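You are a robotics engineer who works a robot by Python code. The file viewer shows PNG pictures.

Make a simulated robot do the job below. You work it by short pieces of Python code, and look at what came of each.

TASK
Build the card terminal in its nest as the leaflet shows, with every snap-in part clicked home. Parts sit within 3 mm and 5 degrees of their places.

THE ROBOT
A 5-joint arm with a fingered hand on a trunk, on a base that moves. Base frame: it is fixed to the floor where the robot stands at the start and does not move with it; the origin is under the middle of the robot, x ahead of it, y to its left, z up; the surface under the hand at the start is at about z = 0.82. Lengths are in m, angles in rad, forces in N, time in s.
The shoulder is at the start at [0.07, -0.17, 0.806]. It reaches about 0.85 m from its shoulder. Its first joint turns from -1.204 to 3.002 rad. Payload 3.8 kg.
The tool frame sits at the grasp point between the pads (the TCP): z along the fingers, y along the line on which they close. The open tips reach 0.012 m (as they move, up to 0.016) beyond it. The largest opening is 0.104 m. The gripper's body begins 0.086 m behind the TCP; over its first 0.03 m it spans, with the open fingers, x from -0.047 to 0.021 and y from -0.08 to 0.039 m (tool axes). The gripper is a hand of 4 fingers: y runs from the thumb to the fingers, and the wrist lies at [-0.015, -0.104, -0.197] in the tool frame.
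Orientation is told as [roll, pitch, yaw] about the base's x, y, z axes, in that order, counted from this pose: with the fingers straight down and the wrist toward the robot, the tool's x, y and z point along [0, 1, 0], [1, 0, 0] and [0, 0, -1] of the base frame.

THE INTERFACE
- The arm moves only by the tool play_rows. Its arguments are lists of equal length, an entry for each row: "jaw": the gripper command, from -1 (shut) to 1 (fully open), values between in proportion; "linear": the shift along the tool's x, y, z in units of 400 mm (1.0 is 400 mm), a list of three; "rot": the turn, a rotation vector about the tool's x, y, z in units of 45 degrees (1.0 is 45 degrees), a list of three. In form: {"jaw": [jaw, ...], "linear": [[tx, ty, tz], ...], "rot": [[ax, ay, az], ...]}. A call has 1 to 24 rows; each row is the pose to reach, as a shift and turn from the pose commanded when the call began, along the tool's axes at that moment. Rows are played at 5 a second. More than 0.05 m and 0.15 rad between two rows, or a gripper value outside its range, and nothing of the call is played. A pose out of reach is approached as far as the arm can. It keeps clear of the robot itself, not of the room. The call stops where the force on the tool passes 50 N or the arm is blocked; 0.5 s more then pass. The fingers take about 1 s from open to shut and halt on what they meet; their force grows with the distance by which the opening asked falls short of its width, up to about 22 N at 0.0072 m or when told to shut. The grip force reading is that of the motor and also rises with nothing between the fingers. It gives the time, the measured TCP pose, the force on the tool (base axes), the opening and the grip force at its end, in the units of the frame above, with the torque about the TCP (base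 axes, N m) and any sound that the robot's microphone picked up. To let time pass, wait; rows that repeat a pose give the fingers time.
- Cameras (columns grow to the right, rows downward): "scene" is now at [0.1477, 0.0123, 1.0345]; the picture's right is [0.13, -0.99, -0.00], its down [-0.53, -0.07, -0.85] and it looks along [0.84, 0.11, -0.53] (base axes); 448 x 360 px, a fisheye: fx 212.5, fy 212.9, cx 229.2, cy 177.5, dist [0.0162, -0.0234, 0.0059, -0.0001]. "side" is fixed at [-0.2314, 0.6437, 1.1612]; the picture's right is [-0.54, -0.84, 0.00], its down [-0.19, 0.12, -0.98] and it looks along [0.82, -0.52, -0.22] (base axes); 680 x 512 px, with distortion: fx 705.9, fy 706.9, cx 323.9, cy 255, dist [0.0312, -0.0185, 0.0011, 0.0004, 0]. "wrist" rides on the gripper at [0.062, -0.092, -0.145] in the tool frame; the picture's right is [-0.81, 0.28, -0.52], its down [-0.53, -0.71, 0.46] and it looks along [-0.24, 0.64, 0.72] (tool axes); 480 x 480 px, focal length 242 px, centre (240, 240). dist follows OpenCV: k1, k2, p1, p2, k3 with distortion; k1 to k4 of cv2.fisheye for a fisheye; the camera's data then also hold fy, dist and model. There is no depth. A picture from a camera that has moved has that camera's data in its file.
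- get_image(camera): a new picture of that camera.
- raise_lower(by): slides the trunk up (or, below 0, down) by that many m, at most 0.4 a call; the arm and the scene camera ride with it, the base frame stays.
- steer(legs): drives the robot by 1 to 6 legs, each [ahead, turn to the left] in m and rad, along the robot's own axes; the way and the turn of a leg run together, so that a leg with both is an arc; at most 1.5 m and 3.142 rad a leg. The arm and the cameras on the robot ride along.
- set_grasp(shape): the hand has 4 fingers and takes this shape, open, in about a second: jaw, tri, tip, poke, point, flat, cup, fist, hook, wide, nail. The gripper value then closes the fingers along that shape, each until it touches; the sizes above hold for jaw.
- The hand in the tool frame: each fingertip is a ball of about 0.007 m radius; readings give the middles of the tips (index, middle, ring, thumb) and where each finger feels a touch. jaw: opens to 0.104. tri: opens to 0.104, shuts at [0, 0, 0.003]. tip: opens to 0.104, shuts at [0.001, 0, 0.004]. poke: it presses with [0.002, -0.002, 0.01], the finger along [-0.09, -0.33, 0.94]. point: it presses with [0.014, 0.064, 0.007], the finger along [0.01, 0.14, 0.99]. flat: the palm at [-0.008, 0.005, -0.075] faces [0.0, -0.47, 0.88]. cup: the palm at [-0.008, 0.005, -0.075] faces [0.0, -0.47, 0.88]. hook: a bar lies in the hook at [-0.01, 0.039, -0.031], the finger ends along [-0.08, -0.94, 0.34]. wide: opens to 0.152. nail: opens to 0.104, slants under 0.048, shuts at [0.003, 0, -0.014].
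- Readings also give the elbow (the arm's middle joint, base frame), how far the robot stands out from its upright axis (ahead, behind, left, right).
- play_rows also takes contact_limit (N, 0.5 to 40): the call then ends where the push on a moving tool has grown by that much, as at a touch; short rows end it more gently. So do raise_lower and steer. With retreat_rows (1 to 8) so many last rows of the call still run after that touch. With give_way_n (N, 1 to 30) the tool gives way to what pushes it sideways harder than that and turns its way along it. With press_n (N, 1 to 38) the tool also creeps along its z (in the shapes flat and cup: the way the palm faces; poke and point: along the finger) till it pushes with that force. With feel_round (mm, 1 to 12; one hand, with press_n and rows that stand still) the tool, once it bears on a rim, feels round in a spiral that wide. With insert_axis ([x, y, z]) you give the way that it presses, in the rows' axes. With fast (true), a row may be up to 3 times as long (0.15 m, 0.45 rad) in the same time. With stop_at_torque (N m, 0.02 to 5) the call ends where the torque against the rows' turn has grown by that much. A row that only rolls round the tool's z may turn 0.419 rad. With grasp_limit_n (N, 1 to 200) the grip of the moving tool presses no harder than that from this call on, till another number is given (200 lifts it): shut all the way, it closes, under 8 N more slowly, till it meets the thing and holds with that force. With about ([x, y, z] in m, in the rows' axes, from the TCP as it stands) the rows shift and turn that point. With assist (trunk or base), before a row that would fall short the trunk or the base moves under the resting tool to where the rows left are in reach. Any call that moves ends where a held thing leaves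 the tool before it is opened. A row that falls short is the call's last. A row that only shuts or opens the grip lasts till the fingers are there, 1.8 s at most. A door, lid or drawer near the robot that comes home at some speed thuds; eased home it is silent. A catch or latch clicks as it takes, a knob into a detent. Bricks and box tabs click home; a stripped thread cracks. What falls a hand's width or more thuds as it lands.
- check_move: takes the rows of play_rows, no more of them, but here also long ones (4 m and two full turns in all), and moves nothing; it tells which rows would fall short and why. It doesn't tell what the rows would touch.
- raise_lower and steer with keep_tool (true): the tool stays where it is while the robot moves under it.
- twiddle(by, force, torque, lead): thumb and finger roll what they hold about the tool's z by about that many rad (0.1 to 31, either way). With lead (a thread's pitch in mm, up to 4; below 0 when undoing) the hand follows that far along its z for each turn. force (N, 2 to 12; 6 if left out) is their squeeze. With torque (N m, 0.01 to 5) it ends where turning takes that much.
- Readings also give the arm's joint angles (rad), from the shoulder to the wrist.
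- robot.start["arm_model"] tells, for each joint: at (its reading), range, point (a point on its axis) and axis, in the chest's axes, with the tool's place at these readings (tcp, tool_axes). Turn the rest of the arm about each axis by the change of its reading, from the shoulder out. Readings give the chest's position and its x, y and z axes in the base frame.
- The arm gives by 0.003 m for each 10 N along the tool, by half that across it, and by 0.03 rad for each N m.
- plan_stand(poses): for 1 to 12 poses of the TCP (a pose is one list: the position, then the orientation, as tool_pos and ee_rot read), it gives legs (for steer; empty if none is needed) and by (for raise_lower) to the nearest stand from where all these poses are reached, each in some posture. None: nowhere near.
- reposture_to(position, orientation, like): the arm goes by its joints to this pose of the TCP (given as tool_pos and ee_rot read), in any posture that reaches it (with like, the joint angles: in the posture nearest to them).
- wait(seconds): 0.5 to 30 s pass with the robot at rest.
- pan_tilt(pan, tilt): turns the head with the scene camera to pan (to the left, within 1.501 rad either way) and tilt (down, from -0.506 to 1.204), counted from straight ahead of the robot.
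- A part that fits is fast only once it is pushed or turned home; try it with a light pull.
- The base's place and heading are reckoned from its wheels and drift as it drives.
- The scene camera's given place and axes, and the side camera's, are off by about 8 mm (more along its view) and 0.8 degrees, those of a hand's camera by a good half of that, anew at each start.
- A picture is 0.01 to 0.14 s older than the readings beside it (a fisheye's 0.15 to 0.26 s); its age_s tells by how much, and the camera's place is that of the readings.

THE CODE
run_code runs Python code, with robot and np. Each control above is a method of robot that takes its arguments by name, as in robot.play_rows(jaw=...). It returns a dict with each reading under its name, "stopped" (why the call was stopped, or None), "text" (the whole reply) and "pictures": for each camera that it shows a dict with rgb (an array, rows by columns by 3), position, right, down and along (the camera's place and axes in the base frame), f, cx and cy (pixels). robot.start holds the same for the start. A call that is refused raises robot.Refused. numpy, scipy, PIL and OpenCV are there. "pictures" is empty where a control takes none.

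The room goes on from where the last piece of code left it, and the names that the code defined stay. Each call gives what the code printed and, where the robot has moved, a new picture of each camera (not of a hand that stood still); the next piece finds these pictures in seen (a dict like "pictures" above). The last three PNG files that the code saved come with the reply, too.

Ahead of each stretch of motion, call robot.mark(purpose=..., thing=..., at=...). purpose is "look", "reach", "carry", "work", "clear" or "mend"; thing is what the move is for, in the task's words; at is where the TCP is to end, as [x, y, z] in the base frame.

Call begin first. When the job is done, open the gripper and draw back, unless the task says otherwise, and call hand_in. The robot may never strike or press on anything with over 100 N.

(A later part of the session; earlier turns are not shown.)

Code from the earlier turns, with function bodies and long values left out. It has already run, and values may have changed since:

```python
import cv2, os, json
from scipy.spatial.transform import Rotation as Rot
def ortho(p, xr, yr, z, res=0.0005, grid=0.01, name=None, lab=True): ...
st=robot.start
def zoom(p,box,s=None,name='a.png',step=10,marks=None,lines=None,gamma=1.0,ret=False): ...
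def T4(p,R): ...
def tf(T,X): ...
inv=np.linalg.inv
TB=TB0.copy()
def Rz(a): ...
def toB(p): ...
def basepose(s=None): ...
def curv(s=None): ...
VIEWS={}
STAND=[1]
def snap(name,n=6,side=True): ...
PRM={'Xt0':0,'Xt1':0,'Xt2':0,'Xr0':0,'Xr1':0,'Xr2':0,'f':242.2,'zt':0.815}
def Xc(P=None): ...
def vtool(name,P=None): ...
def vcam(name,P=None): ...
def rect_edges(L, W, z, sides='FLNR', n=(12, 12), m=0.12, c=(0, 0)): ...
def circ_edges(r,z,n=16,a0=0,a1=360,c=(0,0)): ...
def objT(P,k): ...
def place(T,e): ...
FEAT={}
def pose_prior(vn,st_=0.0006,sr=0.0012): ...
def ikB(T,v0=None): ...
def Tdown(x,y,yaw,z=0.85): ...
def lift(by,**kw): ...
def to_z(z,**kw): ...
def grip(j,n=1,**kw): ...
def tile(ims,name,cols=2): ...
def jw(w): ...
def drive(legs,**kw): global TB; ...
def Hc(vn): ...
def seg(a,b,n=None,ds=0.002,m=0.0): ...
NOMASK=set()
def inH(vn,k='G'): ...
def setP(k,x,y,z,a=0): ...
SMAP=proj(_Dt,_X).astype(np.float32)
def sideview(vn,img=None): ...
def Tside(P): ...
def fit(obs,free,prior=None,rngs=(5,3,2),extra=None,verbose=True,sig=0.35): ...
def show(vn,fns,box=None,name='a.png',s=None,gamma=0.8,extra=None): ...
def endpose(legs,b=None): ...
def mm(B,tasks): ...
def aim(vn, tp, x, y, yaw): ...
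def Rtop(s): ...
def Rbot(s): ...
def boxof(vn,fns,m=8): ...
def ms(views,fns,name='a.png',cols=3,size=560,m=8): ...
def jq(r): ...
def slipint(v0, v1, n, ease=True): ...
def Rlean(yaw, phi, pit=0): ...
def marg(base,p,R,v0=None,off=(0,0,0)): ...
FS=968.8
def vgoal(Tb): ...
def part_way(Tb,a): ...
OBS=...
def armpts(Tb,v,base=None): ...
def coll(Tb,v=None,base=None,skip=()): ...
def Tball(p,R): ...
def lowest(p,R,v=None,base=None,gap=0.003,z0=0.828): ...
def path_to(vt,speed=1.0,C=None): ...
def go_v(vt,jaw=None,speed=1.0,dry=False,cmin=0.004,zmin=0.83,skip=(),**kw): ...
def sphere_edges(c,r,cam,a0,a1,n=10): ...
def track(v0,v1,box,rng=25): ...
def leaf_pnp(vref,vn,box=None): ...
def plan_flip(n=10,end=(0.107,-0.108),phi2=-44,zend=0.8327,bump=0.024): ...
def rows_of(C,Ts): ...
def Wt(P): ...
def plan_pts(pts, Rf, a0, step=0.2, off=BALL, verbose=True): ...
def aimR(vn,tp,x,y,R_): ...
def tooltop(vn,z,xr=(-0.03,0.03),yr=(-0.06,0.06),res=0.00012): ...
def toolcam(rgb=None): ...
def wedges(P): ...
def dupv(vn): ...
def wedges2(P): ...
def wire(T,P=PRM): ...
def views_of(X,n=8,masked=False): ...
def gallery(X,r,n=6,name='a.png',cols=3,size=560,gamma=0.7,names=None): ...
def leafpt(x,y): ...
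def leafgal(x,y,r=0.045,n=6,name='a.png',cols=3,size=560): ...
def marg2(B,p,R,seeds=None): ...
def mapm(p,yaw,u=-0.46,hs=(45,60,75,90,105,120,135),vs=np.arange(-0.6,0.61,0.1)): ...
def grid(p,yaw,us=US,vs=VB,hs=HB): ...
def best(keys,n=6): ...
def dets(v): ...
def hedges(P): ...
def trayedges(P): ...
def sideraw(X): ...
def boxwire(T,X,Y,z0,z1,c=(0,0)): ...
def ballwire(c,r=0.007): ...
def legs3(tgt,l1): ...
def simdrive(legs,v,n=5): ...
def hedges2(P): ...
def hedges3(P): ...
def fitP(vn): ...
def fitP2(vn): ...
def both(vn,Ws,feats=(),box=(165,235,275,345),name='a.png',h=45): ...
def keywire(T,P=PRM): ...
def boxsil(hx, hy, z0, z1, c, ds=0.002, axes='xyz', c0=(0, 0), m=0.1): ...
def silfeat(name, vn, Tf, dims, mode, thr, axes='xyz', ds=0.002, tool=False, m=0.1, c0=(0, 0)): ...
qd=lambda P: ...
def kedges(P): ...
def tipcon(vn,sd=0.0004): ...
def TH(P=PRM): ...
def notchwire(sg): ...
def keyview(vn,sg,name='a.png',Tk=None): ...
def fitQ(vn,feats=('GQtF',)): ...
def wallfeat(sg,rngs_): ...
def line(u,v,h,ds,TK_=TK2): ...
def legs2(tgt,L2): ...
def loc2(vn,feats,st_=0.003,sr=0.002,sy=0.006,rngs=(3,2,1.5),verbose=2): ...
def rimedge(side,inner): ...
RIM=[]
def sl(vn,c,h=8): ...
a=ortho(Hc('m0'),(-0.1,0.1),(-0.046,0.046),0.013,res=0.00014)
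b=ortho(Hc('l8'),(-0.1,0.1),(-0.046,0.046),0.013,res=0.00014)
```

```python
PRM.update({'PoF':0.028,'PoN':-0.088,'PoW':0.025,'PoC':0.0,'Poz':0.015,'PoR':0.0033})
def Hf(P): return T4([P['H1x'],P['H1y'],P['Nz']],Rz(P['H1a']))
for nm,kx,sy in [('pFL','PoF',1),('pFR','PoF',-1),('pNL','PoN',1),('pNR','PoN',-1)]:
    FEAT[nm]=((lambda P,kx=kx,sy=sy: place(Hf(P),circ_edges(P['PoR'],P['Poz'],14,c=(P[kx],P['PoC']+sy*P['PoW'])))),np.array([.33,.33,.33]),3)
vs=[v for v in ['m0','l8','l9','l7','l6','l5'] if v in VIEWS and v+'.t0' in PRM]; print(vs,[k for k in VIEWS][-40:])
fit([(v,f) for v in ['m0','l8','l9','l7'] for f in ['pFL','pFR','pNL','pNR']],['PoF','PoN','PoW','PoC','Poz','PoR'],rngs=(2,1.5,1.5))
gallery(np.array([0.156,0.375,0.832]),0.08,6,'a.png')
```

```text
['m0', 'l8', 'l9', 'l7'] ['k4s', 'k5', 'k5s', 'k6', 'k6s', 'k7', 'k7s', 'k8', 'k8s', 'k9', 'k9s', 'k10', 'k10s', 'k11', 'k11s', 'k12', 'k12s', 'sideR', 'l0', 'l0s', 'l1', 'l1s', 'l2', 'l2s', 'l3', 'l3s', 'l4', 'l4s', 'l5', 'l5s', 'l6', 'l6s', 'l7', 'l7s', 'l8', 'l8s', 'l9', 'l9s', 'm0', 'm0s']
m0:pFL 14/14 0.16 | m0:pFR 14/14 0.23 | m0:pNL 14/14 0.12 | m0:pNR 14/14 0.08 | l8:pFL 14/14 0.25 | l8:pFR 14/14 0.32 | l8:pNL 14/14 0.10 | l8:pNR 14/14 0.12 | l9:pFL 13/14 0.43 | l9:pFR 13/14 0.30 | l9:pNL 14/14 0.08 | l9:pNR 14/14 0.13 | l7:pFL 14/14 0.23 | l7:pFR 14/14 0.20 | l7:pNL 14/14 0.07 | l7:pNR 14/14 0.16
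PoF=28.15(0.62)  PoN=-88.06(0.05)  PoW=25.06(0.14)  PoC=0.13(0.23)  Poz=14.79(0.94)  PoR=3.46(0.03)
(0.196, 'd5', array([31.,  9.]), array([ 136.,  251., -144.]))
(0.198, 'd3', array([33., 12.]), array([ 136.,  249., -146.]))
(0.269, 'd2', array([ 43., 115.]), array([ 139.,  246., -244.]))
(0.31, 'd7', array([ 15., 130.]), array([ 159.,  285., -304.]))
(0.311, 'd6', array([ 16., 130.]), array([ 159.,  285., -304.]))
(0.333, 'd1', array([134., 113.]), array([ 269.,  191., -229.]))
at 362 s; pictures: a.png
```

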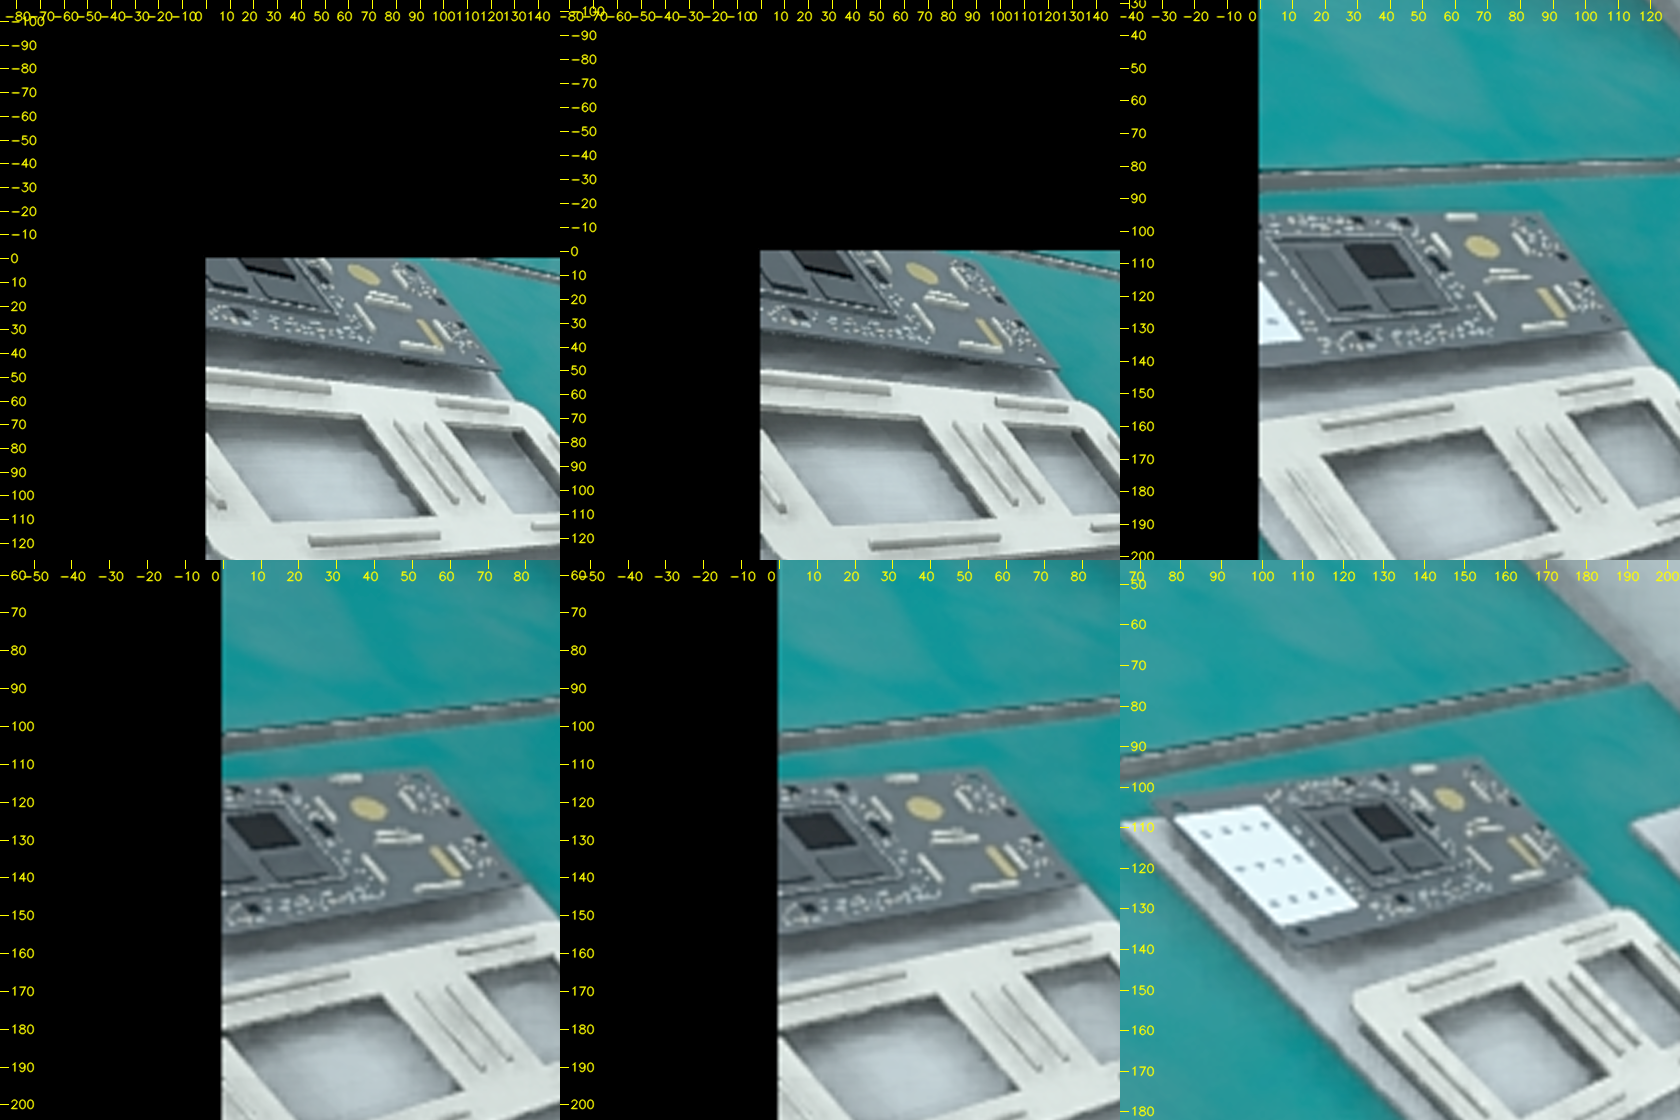

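```python
PRM.update({'PoF':0.028,'PoN':-0.088,'PoW':0.025,'PoC':0.0,'Poz':0.015,'PoR':0.0035})
b=basepose(); print(b[:2],np.degrees(b[2]),curv().round(2))
TKb={'board':((0.156,0.375,0.838),85),'boardH':((0.156,0.375,0.90),85),'place':((-0.03,0,0.865),89.6),'mid':((0.147,0.289,0.84),85)}
line(b[0],b[1],np.degrees(b[2]),[0,0.05,0.1,0.15,0.18,0.21,0.24,0.27,0.3],TKb)
print(OBS if len(str(OBS))<1500 else str(OBS)[:1500])
```

```text
[-0.6654  0.0953] 46.2638965196373 [-0.94  1.84  1.37  0.64  1.23  1.29]
line -0.6654059829547554 0.09533193872966222 46.2638965196373      board     boardH      place        mid
 0.00 (-0.67,0.10) leg 0.66      -           -       0.41 h1.26      -     
 0.05 (-0.63,0.13) leg 0.61      -           -       0.32 h1.30      -     
 0.10 (-0.60,0.17) leg 0.56      -           -       0.23 h1.33      -     
 0.15 (-0.56,0.20) leg 0.52      -           -       0.14 h1.35      -     
 0.18 (-0.54,0.23) leg 0.49      -           -       0.09 h1.36  0.37 h1.08
 0.21 (-0.52,0.25) leg 0.46      -           -       0.04 h1.37  0.43 h1.13
 0.24 (-0.50,0.27) leg 0.44  0.34 h1.07  0.34 h1.13      -       0.43 h1.17
 0.27 (-0.48,0.29) leg 0.41  0.43 h1.12  0.43 h1.18      -       0.44 h1.21
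 0.30 (-0.46,0.31) leg 0.39  0.46 h1.16  0.46 h1.22      -       0.44 h1.23
{'housing': (0, 0, 0.098, 0.042, 0, 0.039), 'nest': (0, 0, 0.113, 0.058, 0, 0.01), 'tray': (0.022, -0.27, 0.079, 0.08, 0, 0.027), 'cover': (-0.055, -0.13, 0.07, 0.045, 0, 0.011), 'rack': (0.145, 0.29, 0.08, 0.125, -4, 0.028), 'roll': (0.212, 0.095, 0.018, 0.033, 0, 0.034), 'lid': (0.305, 0.099, 0.032, 0.043, 0, 0.02), 'rack2': (0.29, 0.26, 0.02, 0.09, 0, 0.016)}
at 362 s; pictures: none, as the robot has not moved
```

```python
simdrive([[0.26,0]],curv(),3)
robot.mark(purpose='reach',thing='main board',at=list(toB([0.156,0.375,0.90])))
drive([[0.26,0]])
v=ikB(inv(TB)@Tdown(0.156,0.375,85,0.9)); print(v.round(2))
go_v(v,dry=True)
```

```text
[-0.605  0.158 46.264] hand [0.033 0.106 0.918] (0.0726, 'housing', 10) corners [[-0.17, 0.16], [-0.57, -0.25], [-0.62, 0.59]]
[-0.546  0.221 46.264] hand [0.093 0.168 0.918] (0.0703, 'rack', 0) corners [[-0.11, 0.22], [-0.51, -0.19], [-0.56, 0.65]]
[-0.486  0.283 46.264] hand [0.153 0.231 0.918] (0.0703, 'rack', 0) corners [[-0.05, 0.29], [-0.45, -0.13], [-0.5, 0.71]]
odometry [-490.4063  277.9221] 45.92044784820896 commanded -485.6581463037213 283.19017043451237 46.2638965196373
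t 364.4 stop None | tcp [148.4 226.5 917. ] rpy [ 0.29  0.   88.78] | F [0.7, 0.7, 0.2] M [0.0, 0.06, 0.02] | w 0.0131 gf 0.2 | base [-490.4  277.9] 46.26 chest 1.2919
[-0.75  2.18  1.55  0.5   1.67  1.15]
rows 6 z min 0.9318 max 1.0396 end 1.0396 (0.0844, 'rack', 0) every row is in reach
at 364 s; pictures: scene, wrist, side
```

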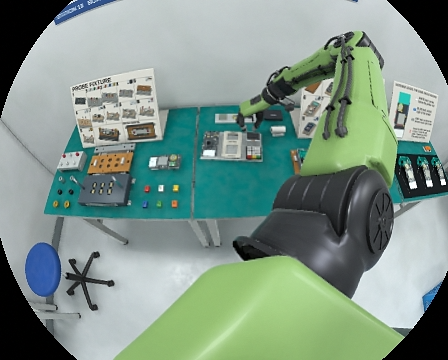

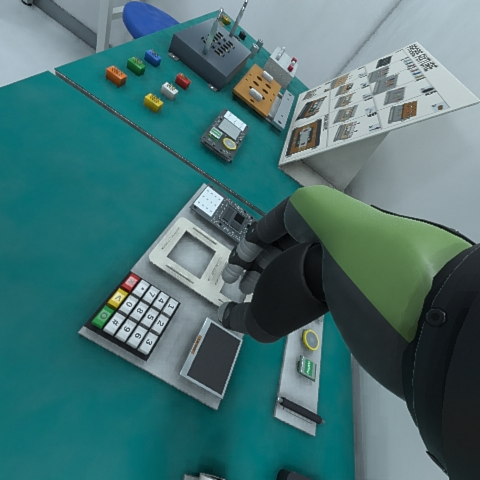

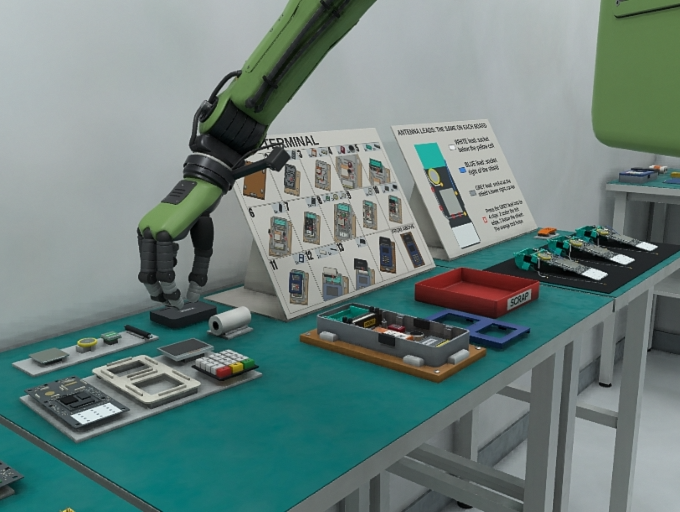

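```python
snap('m1'); sideview('m1')
go_v(v,jaw=jw(0.066))
snap('m2'); sideview('m2')
to_z(0.885)
snap('m3'); sideview('m3')
print(st['fingertips'])
```

```text
rows 6 z min 0.9318 max 1.0396 end 1.0396 (0.0844, 'rack', 0) every row is in reach
t 366.1 stop None | tcp [ 156.2  374.1 1039.6] rpy [ 0.29 -0.06 85.23] | F [-0.2, -0.7, -0.4] M [0.02, 0.01, -0.01] | w 0.0658 gf 0.2 | base [-490.2  278. ] 46.25 chest 1.2935
   >> joints allow a turn about the tool's z of: [0.0, 0.0]
t 368.4 stop None | tcp [154.8 375.  884.8] rpy [-0.11 -0.23 85.  ] | F [-0.7, 0.3, 0.3] M [0.04, 0.0, -0.01] | w 0.0659 gf 0.0 | base [-490.8  278.1] 46.27 chest 1.1399
[[0.0094, 0.0391, 0.004], [-0.0073, 0.0408, 0.0042], [-0.0251, -0.007, -0.0549], [0.0, -0.041, 0.0026]]
at 368 s; pictures: scene, wrist, side
```

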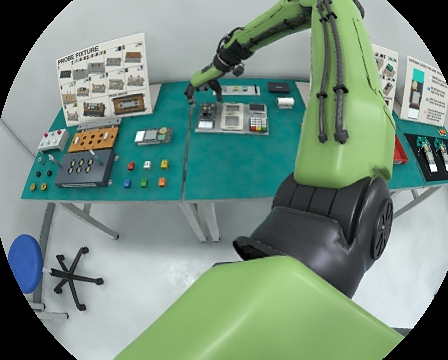

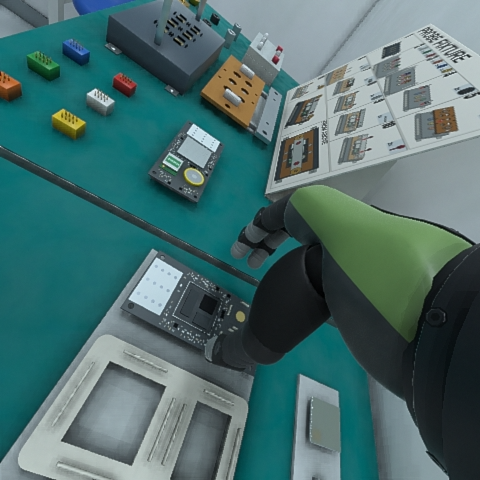

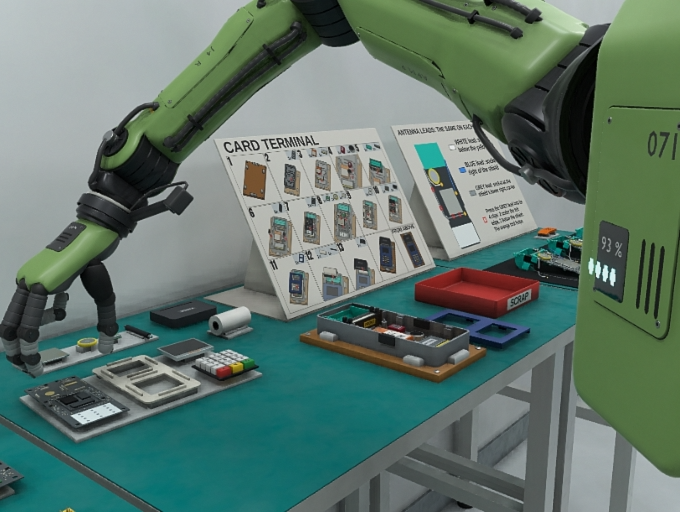

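```python
a=zoom(VIEWS['m3s'],(0,300,170,420),10,None,10,gamma=0.8,ret=True) if False else None
sr=VIEWS['m3']['side']
a=zoom(sr,(10,340,210,460),8.5,'a.png',10,gamma=0.8)
o=[ortho(vcam(v_),(0.06,0.34),(0.22,0.43),0.8195+0.013,res=0.0003) for v_ in ['m3','m2']]
tile(o,'b.png',2)
print([k for k in FEAT][:200]); print([k for k in PRM if '.' not in k and not k.startswith('S')])
```

```text
['rim0', 'nF', 'nL', 'nN', 'nR', 'sFL', 'sFR', 'sNL', 'sNR', 'edge', 'nNr', 'nNl', 'nFr', 'nFl', 'nRt', 'nLt', 'nRb', 'nLb', 'h0b', 'rimG', 'rim0i', 'rim0o', 'rimGi', 'rimGo', 'rim1i', 'rim1o', 'rim1', 'Blab', 'BtF', 'BbF', 'BtL', 'BbL', 'BtN', 'BbN', 'BtR', 'BbR', 'GBlab', 'GBb', 'GBt', 'pC', 'pC0', 'pB', 'pB0', 'pR', 'pR0', 'pS', 'pS0', 'pH', 'pH0', 'pW', 'pW0', 'B1lab', 'B1b', 'B1t', 'trayF', 'leafB', 'Ctop', 'leafB2', 'GCtop', 'GCfar', 'nNt', 'nNb', 'GCb', 'C1top', 'C1b', 'Cbt', 'Cbb', 'rim1LF', 'Sin', 'GSin', 'RtF', 'RbF', 'RtL', 'RbL', 'RtN', 'RbN', 'RtR', 'RbR', 'Rlab', 'GRlab', 'GRtF', 'GRbF', 'GRtL', 'GRbL', 'GRtN', 'GRbN', 'GRtR', 'GRbR', 'tgtR', 'R1lab', 'R1t', 'R1tF', 'R1bL', 'Ktop', 'thS', 'Kside', 'Wsil', 'Wdk', 'tgtS', 'S1in', 'VtF', 'GVtF', 'V1tF', 'VtN', 'GVtN', 'V1tN', 'VtL', 'GVtL', 'V1tL', 'VtR', 'GVtR', 'V1tR', 'VbN', 'GVbN', 'V1bN', 'VbL', 'GVbL', 'V1bL', 'VbF', 'GVbF', 'V1bF', 'VbR', 'GVbR', 'V1bR', 'VcT', 'GVcT', 'V1cT', 'VcB', 'GVcB', 'V1cB', 'VcBn', 'GVcBn', 'V1cBn', 'VtRf', 'GViN', 'V1iN', 'GViL', 'V1iL', 'GViF', 'V1iF', 'GVoF', 'V1oF', 'GVvF', 'V1vF', 'GVcB2', 'V1cB2', 'GVoN', 'V1oN', 'GVoL', 'V1oL', 'PbN', 'GPbN', 'P1bN', 'PbL', 'GPbL', 'P1bL', 'PtF', 'GPtF', 'P1tF', 'PvF', 'GPvF', 'P1vF', 'PtN', 'GPtN', 'P1tN', 'PsN', 'GPsN', 'P1sN', 'PsF', 'GPsF', 'P1sF', 'PsL', 'GPsL', 'P1sL', 'PsR', 'GPsR', 'P1sR', 'PbF', 'GPbF', 'P1bF', 'PbR', 'GPbR', 'P1bR', 'GPsN2', 'GPsF2',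 'GPxb', 'GPxv', 'GPxs', 'P1sN2', 'P1sF2', 'P1xs', 'P1sN3', 'P1sF3', 'Qsil', 'GQtF', 'GQbN', 'GQtN', 'GQvF', 'GQvN', 'GQeF']
['Xt0', 'Xt1', 'Xt2', 'Xr0', 'Xr1', 'Xr2', 'f', 'zt', 'H0x', 'H0y', 'H0a', 'HL', 'HW', 'HH', 'NL', 'NW', 'Nz', 'Ex', 'Ea', 'Gx', 'Gy', 'Gz', 'Ga', 'Gp', 'Gr', 'Hwi', 'Hwo', 'H1x', 'H1y', 'H1a', 'Bx', 'By', 'Ba', 'BL', 'BW', 'BH', 'Bl0', 'Bl1', 'BlW', 'Fz', 'pT', 'pCx', 'pCy', 'pCw', 'pBx', 'pBy', 'pBw', 'pRx', 'pRy', 'pRw', 'pSx', 'pSy', 'pSw', 'pHx', 'pHy', 'pHw', 'pWx', 'pWy', 'pWw', 'B1x', 'B1y', 'B1z', 'B1a', 'B1p', 'B1r', 'Tx', 'Ta', 'Tz', 'Lx', 'La', 'Lz', 'Cx', 'Cy', 'Ca', 'CH', 'CtL', 'CtW', 'Dt2', 'Dt0', 'Dt1', 'Dr0', 'Dr1', 'Dr2', 'C1x', 'C1y', 'C1z', 'C1a', 'C1p', 'C1r', 'CbF', 'CbN', 'CbL', 'CbR', 'Kx', 'Ky', 'Kz', 'Ka', 'Kp', 'Kr', 'Kri', 'Kro', 'Kd1', 'Rx', 'Ry', 'Rz', 'Ra', 'Rp', 'Rr', 'RL', 'RW', 'RH', 'Rl', 'Rw', 'Rh', 'R1x', 'R1y', 'R1z', 'R1a', 'R1p', 'R1r', 'Wx', 'Wy', 'Wz', 'Wa', 'Wp', 'Wr', 'Wt', 'Vx', 'Vy', 'Vz', 'Va', 'Vp', 'Vr', 'VX', 'VY', 'VHl', 'VHe', 'VHc', 'VHf', 'Vxb', 'Vt', 'V1x', 'V1y', 'V1z', 'V1a', 'V1p', 'V1r', 'Px', 'Py', 'Pz', 'Pa', 'Pp', 'Pr', 'PX', 'PY', 'PH', 'PF', 'Ps0', 'Ps1', 'PsY', 'P1x', 'P1y', 'P1z', 'P1a', 'P1p', 'P1r', 'Qx', 'Qy', 'Qz', 'Qa', 'Qp', 'Qr', 'QL', 'QW', 'QH', 'QS', 'QB', 'Nu0', 'Nu1', 'Nvi', 'Nvo', 'Nsz', 'Nvc', 'Q1x', 'Q1y', 'Q1z', 'Q1a', 'Q1p', 'Q1r', 'Wvi', 'Wvo', 'Wui', 'Wuo', 'PoF', 'PoN', 'PoW', 'PoC', 'Poz', 'PoR']
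at 368 s; pictures: a.png, b.png
```

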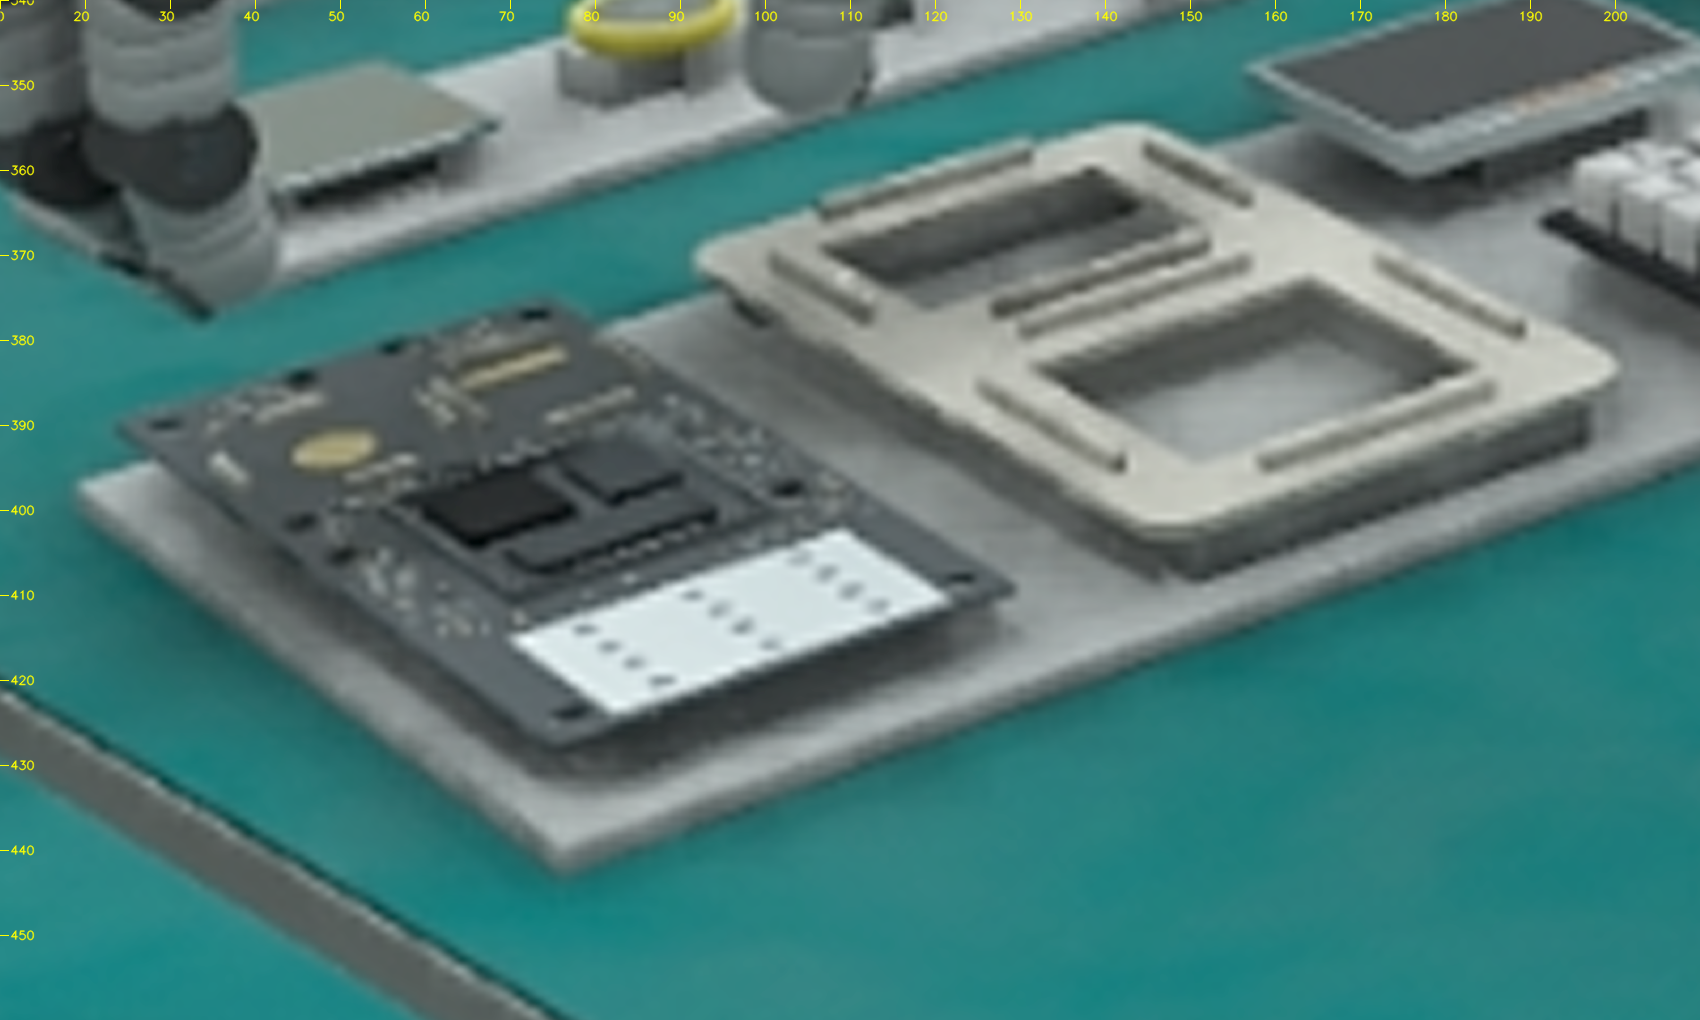

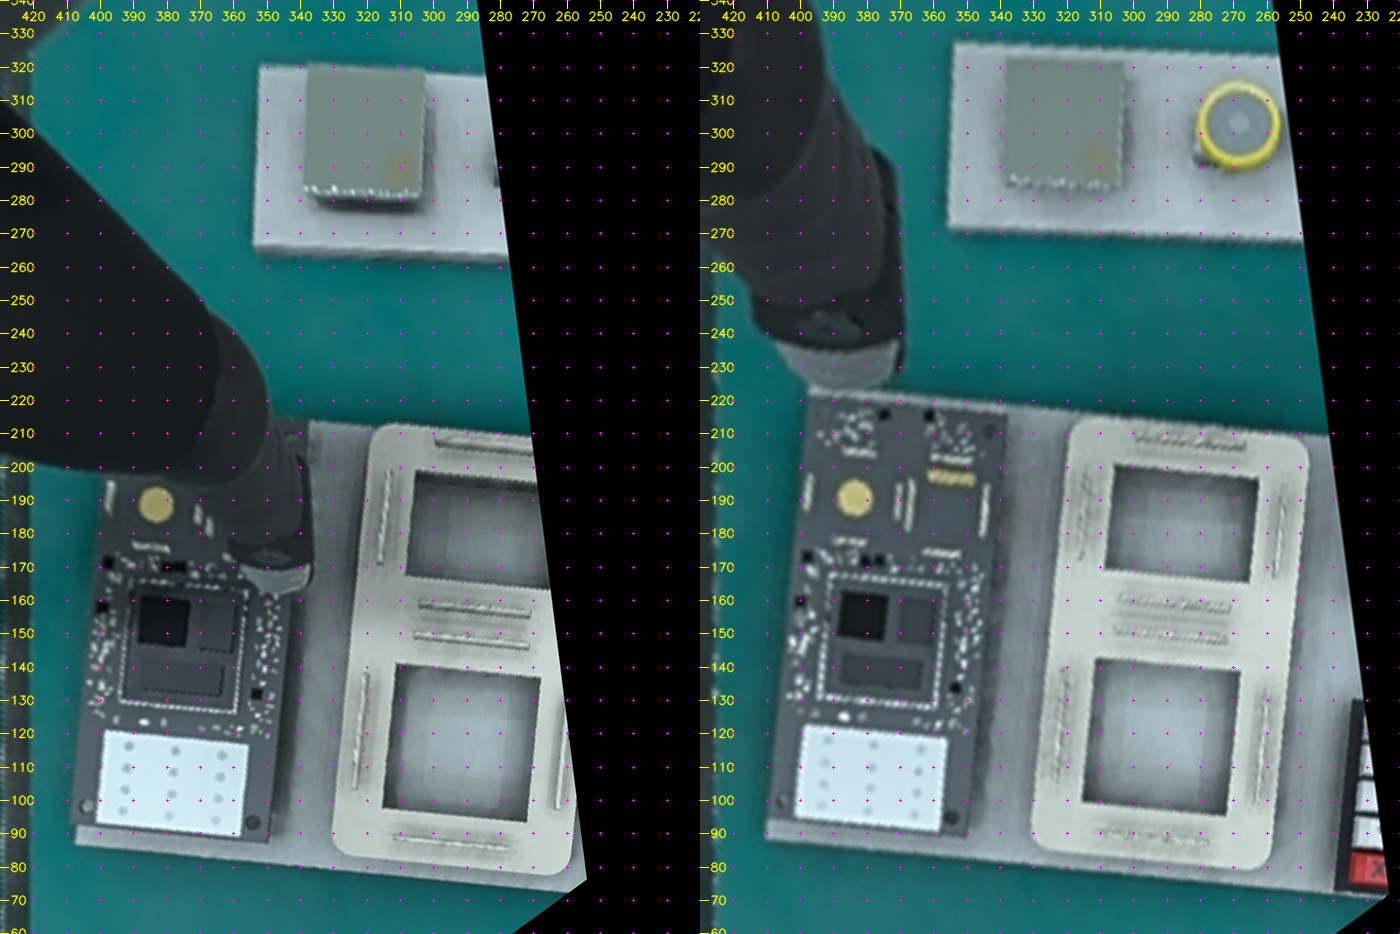

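```python
setP('M',0.153,0.373,0.8195+0.0135,-5)
PRM.update({'ML':0.128,'MW':0.060,'MT':0.0016,'Mw0':-0.049,'MwL':0.0295,'MwW':0.044,'Mwy':0.0,'Mgx':0.036,'Mgy':0.014,'MgR':0.005})
W3=np.array([.33,.33,.33])
def defboard(pre,Tf,tool=False):
    ex=('tool',) if tool else ()
    FEAT[pre+'pad']=((lambda P: place(Tf(P),rect_edges(P['MwL'],P['MwW'],0.0002,n=(10,14),c=(P['Mw0'],P['Mwy'])))),W3,10)+ex
    FEAT[pre+'gold']=((lambda P: place(Tf(P),circ_edges(P['MgR'],0.0001,14,c=(P['Mgx'],P['Mgy'])))),np.array([.5,.5,0]),8)+ex
    FEAT[pre+'tL']=((lambda P: place(Tf(P),rect_edges(P['ML'],P['MW'],0,'L',n=(24,12),m=0.04))),'any',4)+ex
    FEAT[pre+'tF']=((lambda P: place(Tf(P),rect_edges(P['ML'],P['MW'],0,'F',n=(24,12),m=0.08))),'any',4)+ex
    FEAT[pre+'tR']=((lambda P: place(Tf(P),rect_edges(P['ML'],P['MW'],0,'R',n=(24,12),m=0.04))),'any',4)+ex
    FEAT[pre+'bR']=((lambda P: place(Tf(P),rect_edges(P['ML'],P['MW'],-P['MT'],'R',n=(24,12),m=0.04))),-W3,3)+ex
    FEAT[pre+'bN']=((lambda P: place(Tf(P),rect_edges(P['ML'],P['MW'],-P['MT'],'N',n=(24,12),m=0.08))),-W3,3)+ex
    for nm,sx,sy in [('hNL',-1,1),('hNR',-1,-1),('hFL',1,1),('hFR',1,-1)]:
        FEAT[pre+nm]=((lambda P,sx=sx,sy=sy: place(Tf(P),circ_edges(P['MhR'],0,10,c=(sx*0.058,sy*0.025)))),'any',2)+ex
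PRM['MhR']=0.002
defboard('M',lambda P: objT(P,'M'))
show('m3',['Mpad','Mgold','MtL','MtF','MbR','MbN','MhNL','MhNR'],(105,235,265,385),'a.png',9)
```

```text
at 368 s; pictures: a.png
```

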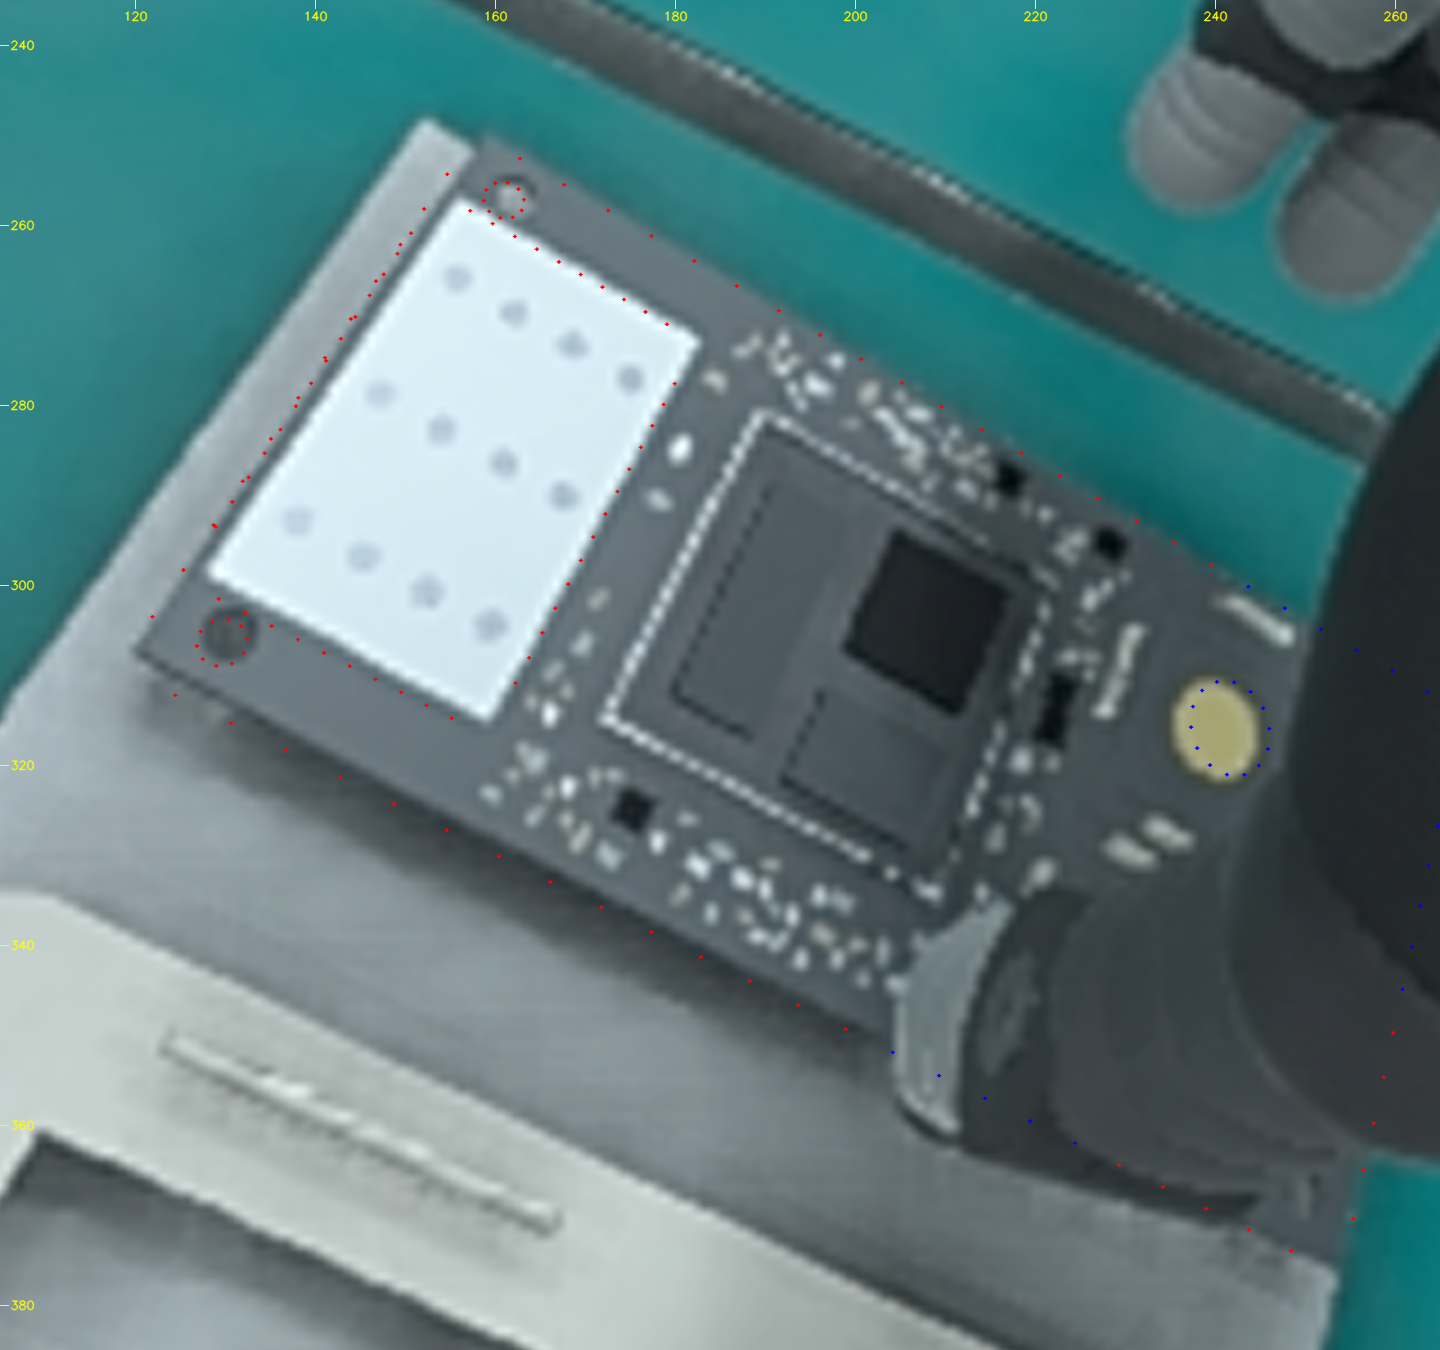

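```python
NOMASK|={'Mgold'} if isinstance(NOMASK,set) else None
n=STAND[0]; print(n)
FEAT['MtL']=(FEAT['MtL'][0],np.array([1.0,-0.6,-0.4]),4)
FEAT['MtF']=(FEAT['MtF'][0],'any',4)
pr={**pose_prior('m2',0.001,0.002),**pose_prior('m1',0.001,0.002)}
obs=[('m3',f) for f in ['Mpad','Mgold','MtL','MbN','MhNR']]+[('m2',f) for f in ['Mpad','Mgold','MtL','MbN']]+[('m1',f) for f in ['Mpad','MtL','MbN']]
fit(obs,['Mx','My','Mz','Ma','Mw0','MwL','MwW','Mwy','Mgx','Mgy','MgR','MhR']+list(pr),pr,rngs=(3,2,1.5),verbose=2)
a=show('m3',['Mpad','Mgold','MtL','MtF','MbR','MbN','MhNL','MhNR'],(105,235,265,385),None,5.4)
b=show('m2',['Mpad','Mgold','MtL','MtF','MbR','MbN','MhNL','MhNR','MhFL','MhFR'],None,None,9)
tile([a,b],'a.png',2)
```

```text
10
m3:Mpad 48/48 0.12 | m3:Mgold 14/14 0.08 | m3:MtL 19/24 0.10 | m3:MbN 12/12 0.34 | m3:MhNR 10/10 0.68 | m2:Mpad 48/48 0.12 | m2:Mgold 14/14 0.09 | m2:MtL 24/24 0.13 | m2:MbN 12/12 0.54 | m1:Mpad 48/48 0.13 | m1:MtL 16/24 0.21 | m1:MbN 11/12 0.39
Mx=153.10(0.14)  My=374.85(0.53)  Mz=830.54(0.95)  Ma=-5.55(0.16)  Mw0=-47.88(0.16)  MwL=27.99(0.18)  MwW=43.92(0.26)  Mwy=-0.36(0.17)  Mgx=35.53(0.50)  Mgy=12.60(0.27)  MgR=5.09(0.14)  MhR=2.75(0.19)  m2.t0=-1.23(0.41)  m2.t1=-0.03(0.45)  m2.t2=-0.52(0.82)  m2.r0=-0.01(0.11)  m2.r1=0.06(0.11)  m2.r2=-0.00(0.10)  m1.t0=-0.14(0.36)  m1.t1=-0.63(0.76)  m1.t2=-1.03(0.73)  m1.r0=-0.06(0.11)  m1.r1=0.00(0.11)  m1.r2=0.00(0.11)
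at 368 s; pictures: none, as the robot has not moved
```

```python
print(a.shape,b.shape)
PRM.update({'Mw0':-0.048,'MwL':0.028,'MwW':0.044,'Mwy':0})
setP('Z',0.145,0.29,0.8195+0.003,-5); PRM.update({'ZN':-0.069,'ZF':0.069,'ZL':0.115,'ZR':-0.12,'ZT':0.003})
def rackc(P): 
    return tf(objT(P,'Z'),np.array([[P['ZN'],P['ZR'],0],[P['ZF'],P['ZR'],0],[P['ZF'],P['ZL'],0],[P['ZN'],P['ZL'],0]]))
for nm,i,j in [('ZtR',0,1),('ZtF',1,2),('ZtL',2,3),('ZtN',3,0)]:
    FEAT[nm]=((lambda P,i=i,j=j: seg(rackc(P)[i],rackc(P)[j],30,m=0.03)),np.array([1.0,0,0]),8)
for nm,i,j in [('ZbR',0,1),('ZbF',1,2),('ZbL',2,3),('ZbN',3,0)]:
    FEAT[nm]=((lambda P,i=i,j=j: seg(rackc(P)[i]-[0,0,P['ZT']],rackc(P)[j]-[0,0,P['ZT']],30,m=0.03)),np.array([1.0,0,0]),8)
fs=['ZtR','ZtF','ZtL','ZtN','ZbN','ZbL','Mpad','Mgold','MtL','MtF','MtR','MbN']
a=show('m3s',fs,None,'a.png'); b=show('m1',fs,(70,170,270,420),'b.png',5); c=show('m3',fs,(0,235,280,480),'c.png',5)
```

```text
(810, 864, 3) (999, 1188, 3)
at 368 s; pictures: a.png, b.png, c.png
```

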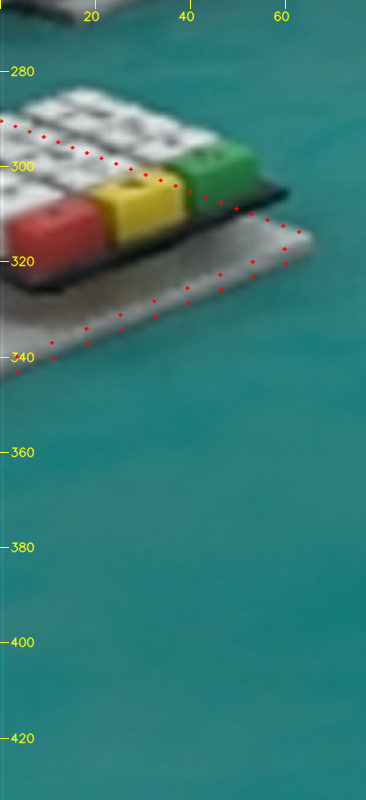

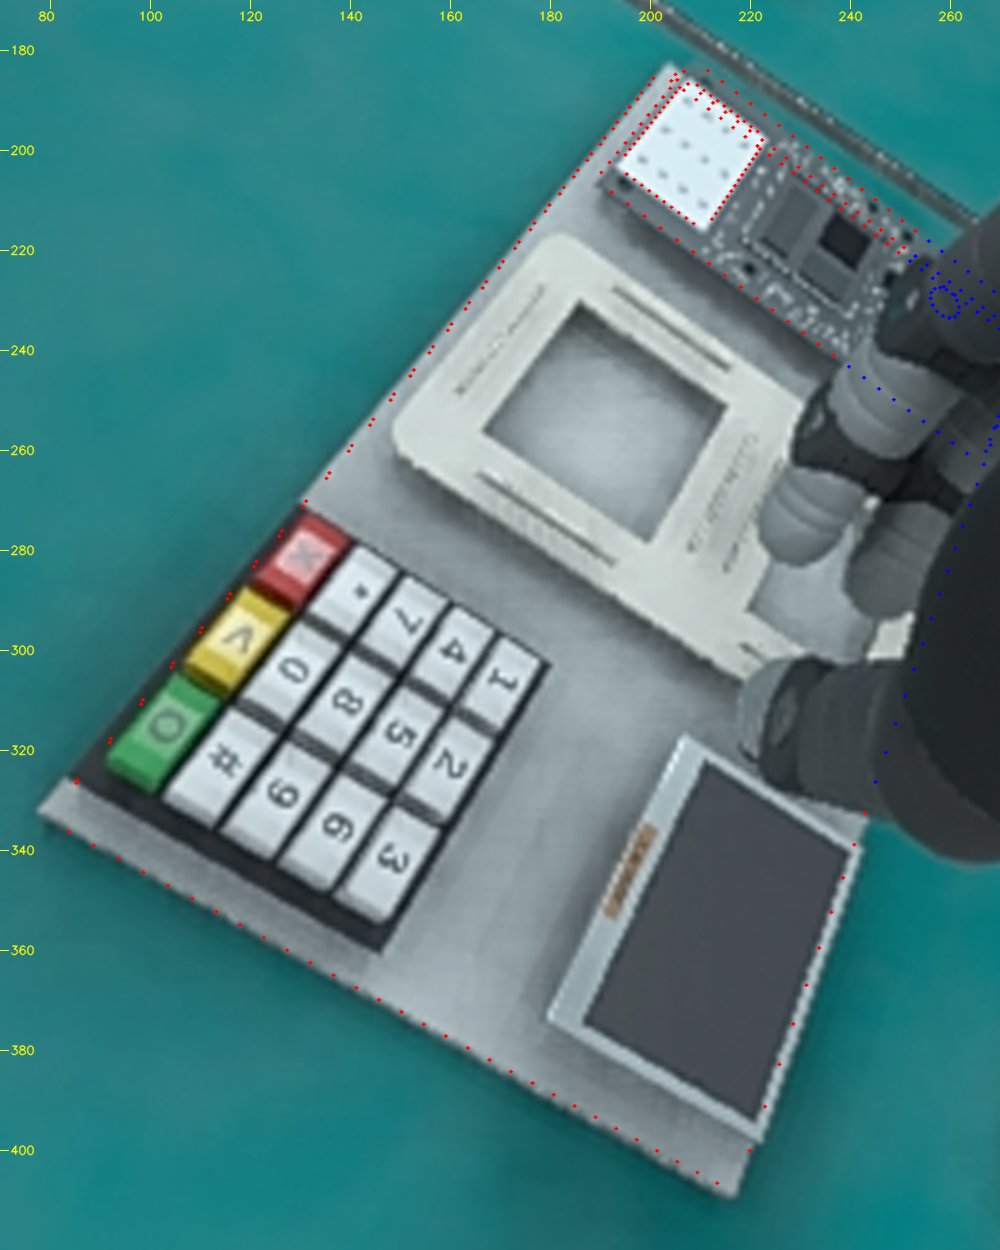

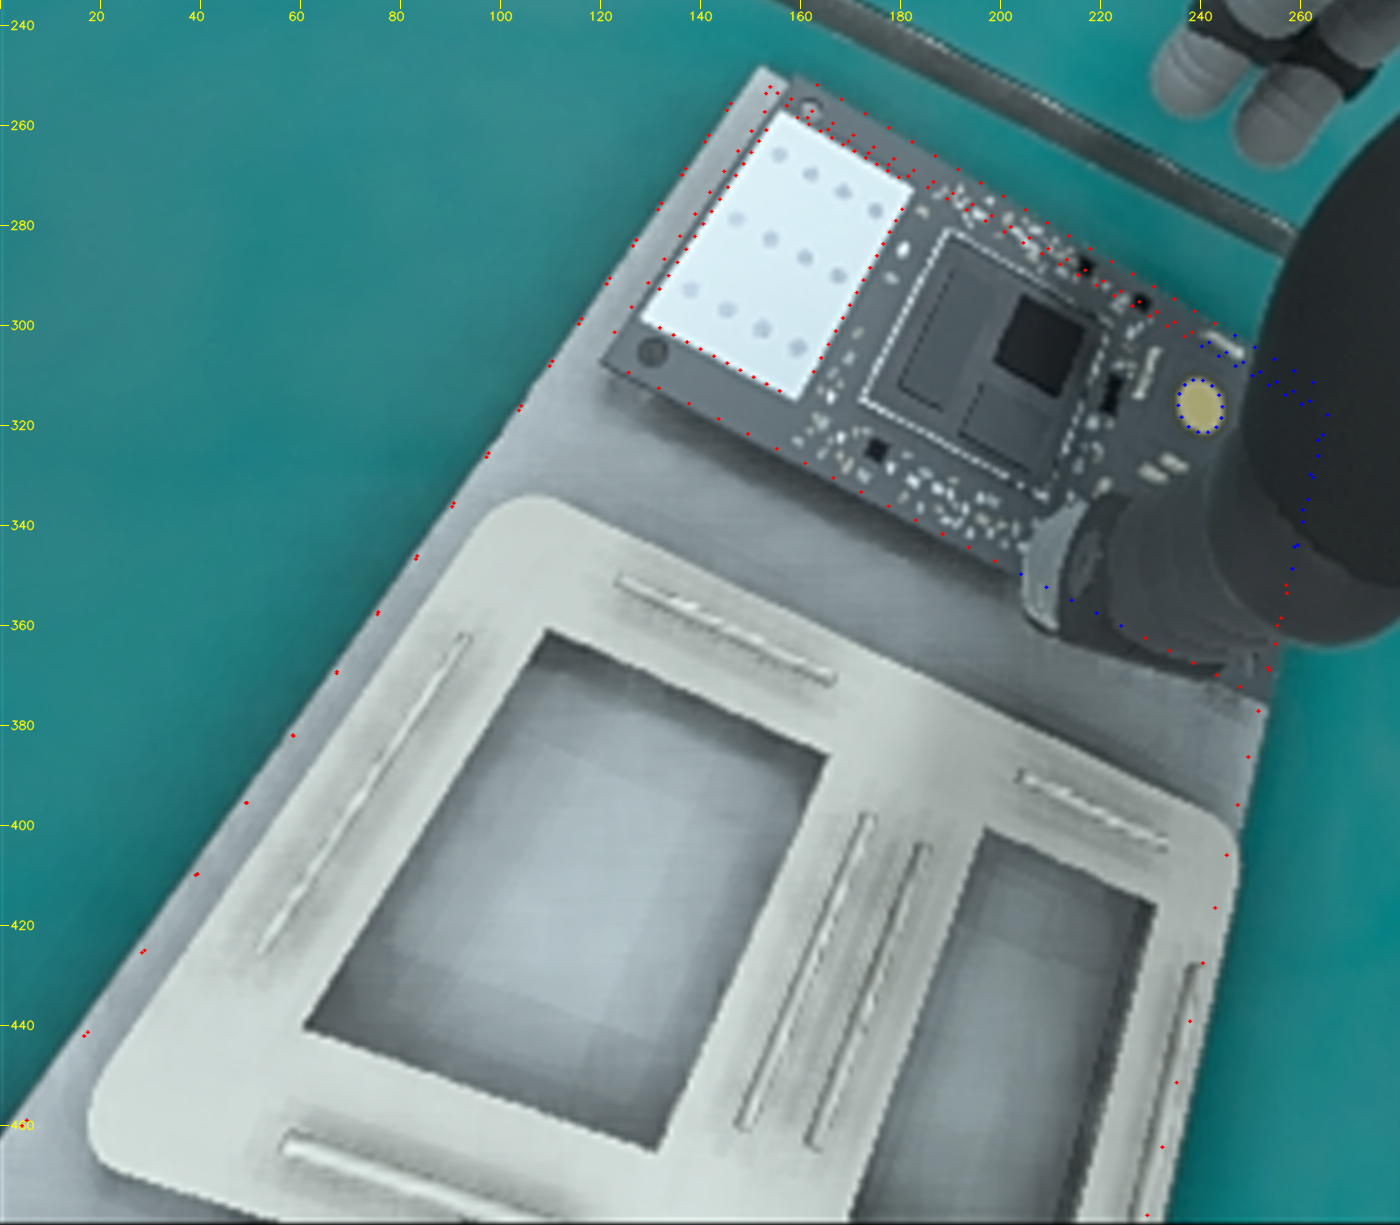

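```python
_s=VIEWS['m3']['side']; KS=np.array([[_s['f'],0,_s['cx']],[0,_s['fy'],_s['cy']],[0,0,1]]); DS=_s['dist']
g=np.mgrid[20:480:40,20:480:40].reshape(2,-1).T
a_=np.c_[(g[:,1]-239.5)/FS,(g[:,0]-239.5)/FS,np.ones(len(g))]; a_/=np.linalg.norm(a_,axis=1,keepdims=True)
b_=cv2.undistortPoints(SMAP[g[:,0],g[:,1]].astype(np.float64)[:,None],KS,DS)[:,0]; b_=np.c_[b_,np.ones(len(b_))]; b_/=np.linalg.norm(b_,axis=1,keepdims=True)
RSV,err=Rot.align_vectors(b_,a_); RSV=RSV.as_matrix(); print(err)
def side_at(X):
    d=tf(inv(Tside(PRM)),np.array(X)); d/=np.linalg.norm(d); x=np.cross([0,1,0],d); x/=np.linalg.norm(x); Rv=np.c_[x,np.cross(d,x),d]
    uu,vv=np.meshgrid(np.arange(480),np.arange(480)); r=np.stack([(uu-239.5)/FS,(vv-239.5)/FS,np.ones((480,480))],-1).reshape(-1,3)@(RSV@Rv).T
    m=cv2.projectPoints(r,np.zeros(3),np.zeros(3),KS,DS)[0].reshape(480,480,2).astype(np.float32); return Rv,m
RVL,SMAPL=side_at([0.19,0.28,0.85])
def sideviewL(vn):
    VIEWS[vn+'r']={'rgb':cv2.remap(VIEWS[vn]['side']['rgb'],SMAPL[...,0],SMAPL[...,1],cv2.INTER_CUBIC),'side_of':vn,'mask':np.zeros((480,480),np.uint8),'Rv':T4([0,0,0],RVL)}; return vn+'r'
def camT(vn,P,fn):
    so=VIEWS[vn].get('side_of'); tool=FEAT[fn][3:]==('tool',)
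    if so:
        T=Tside(P)@VIEWS[vn].get('Rv',np.eye(4)); return inv(vtool(so,P))@T if tool else T
    return Xc(P) if tool else vtool(vn,P)@Xc(P)
sideviewL('m1'); sideviewL('m2'); sideviewL('m3')
show('m2r',fs,None,'a.png',s=4.5);
```

```text
2.384185791015625e-07
at 368 s; pictures: a.png
```

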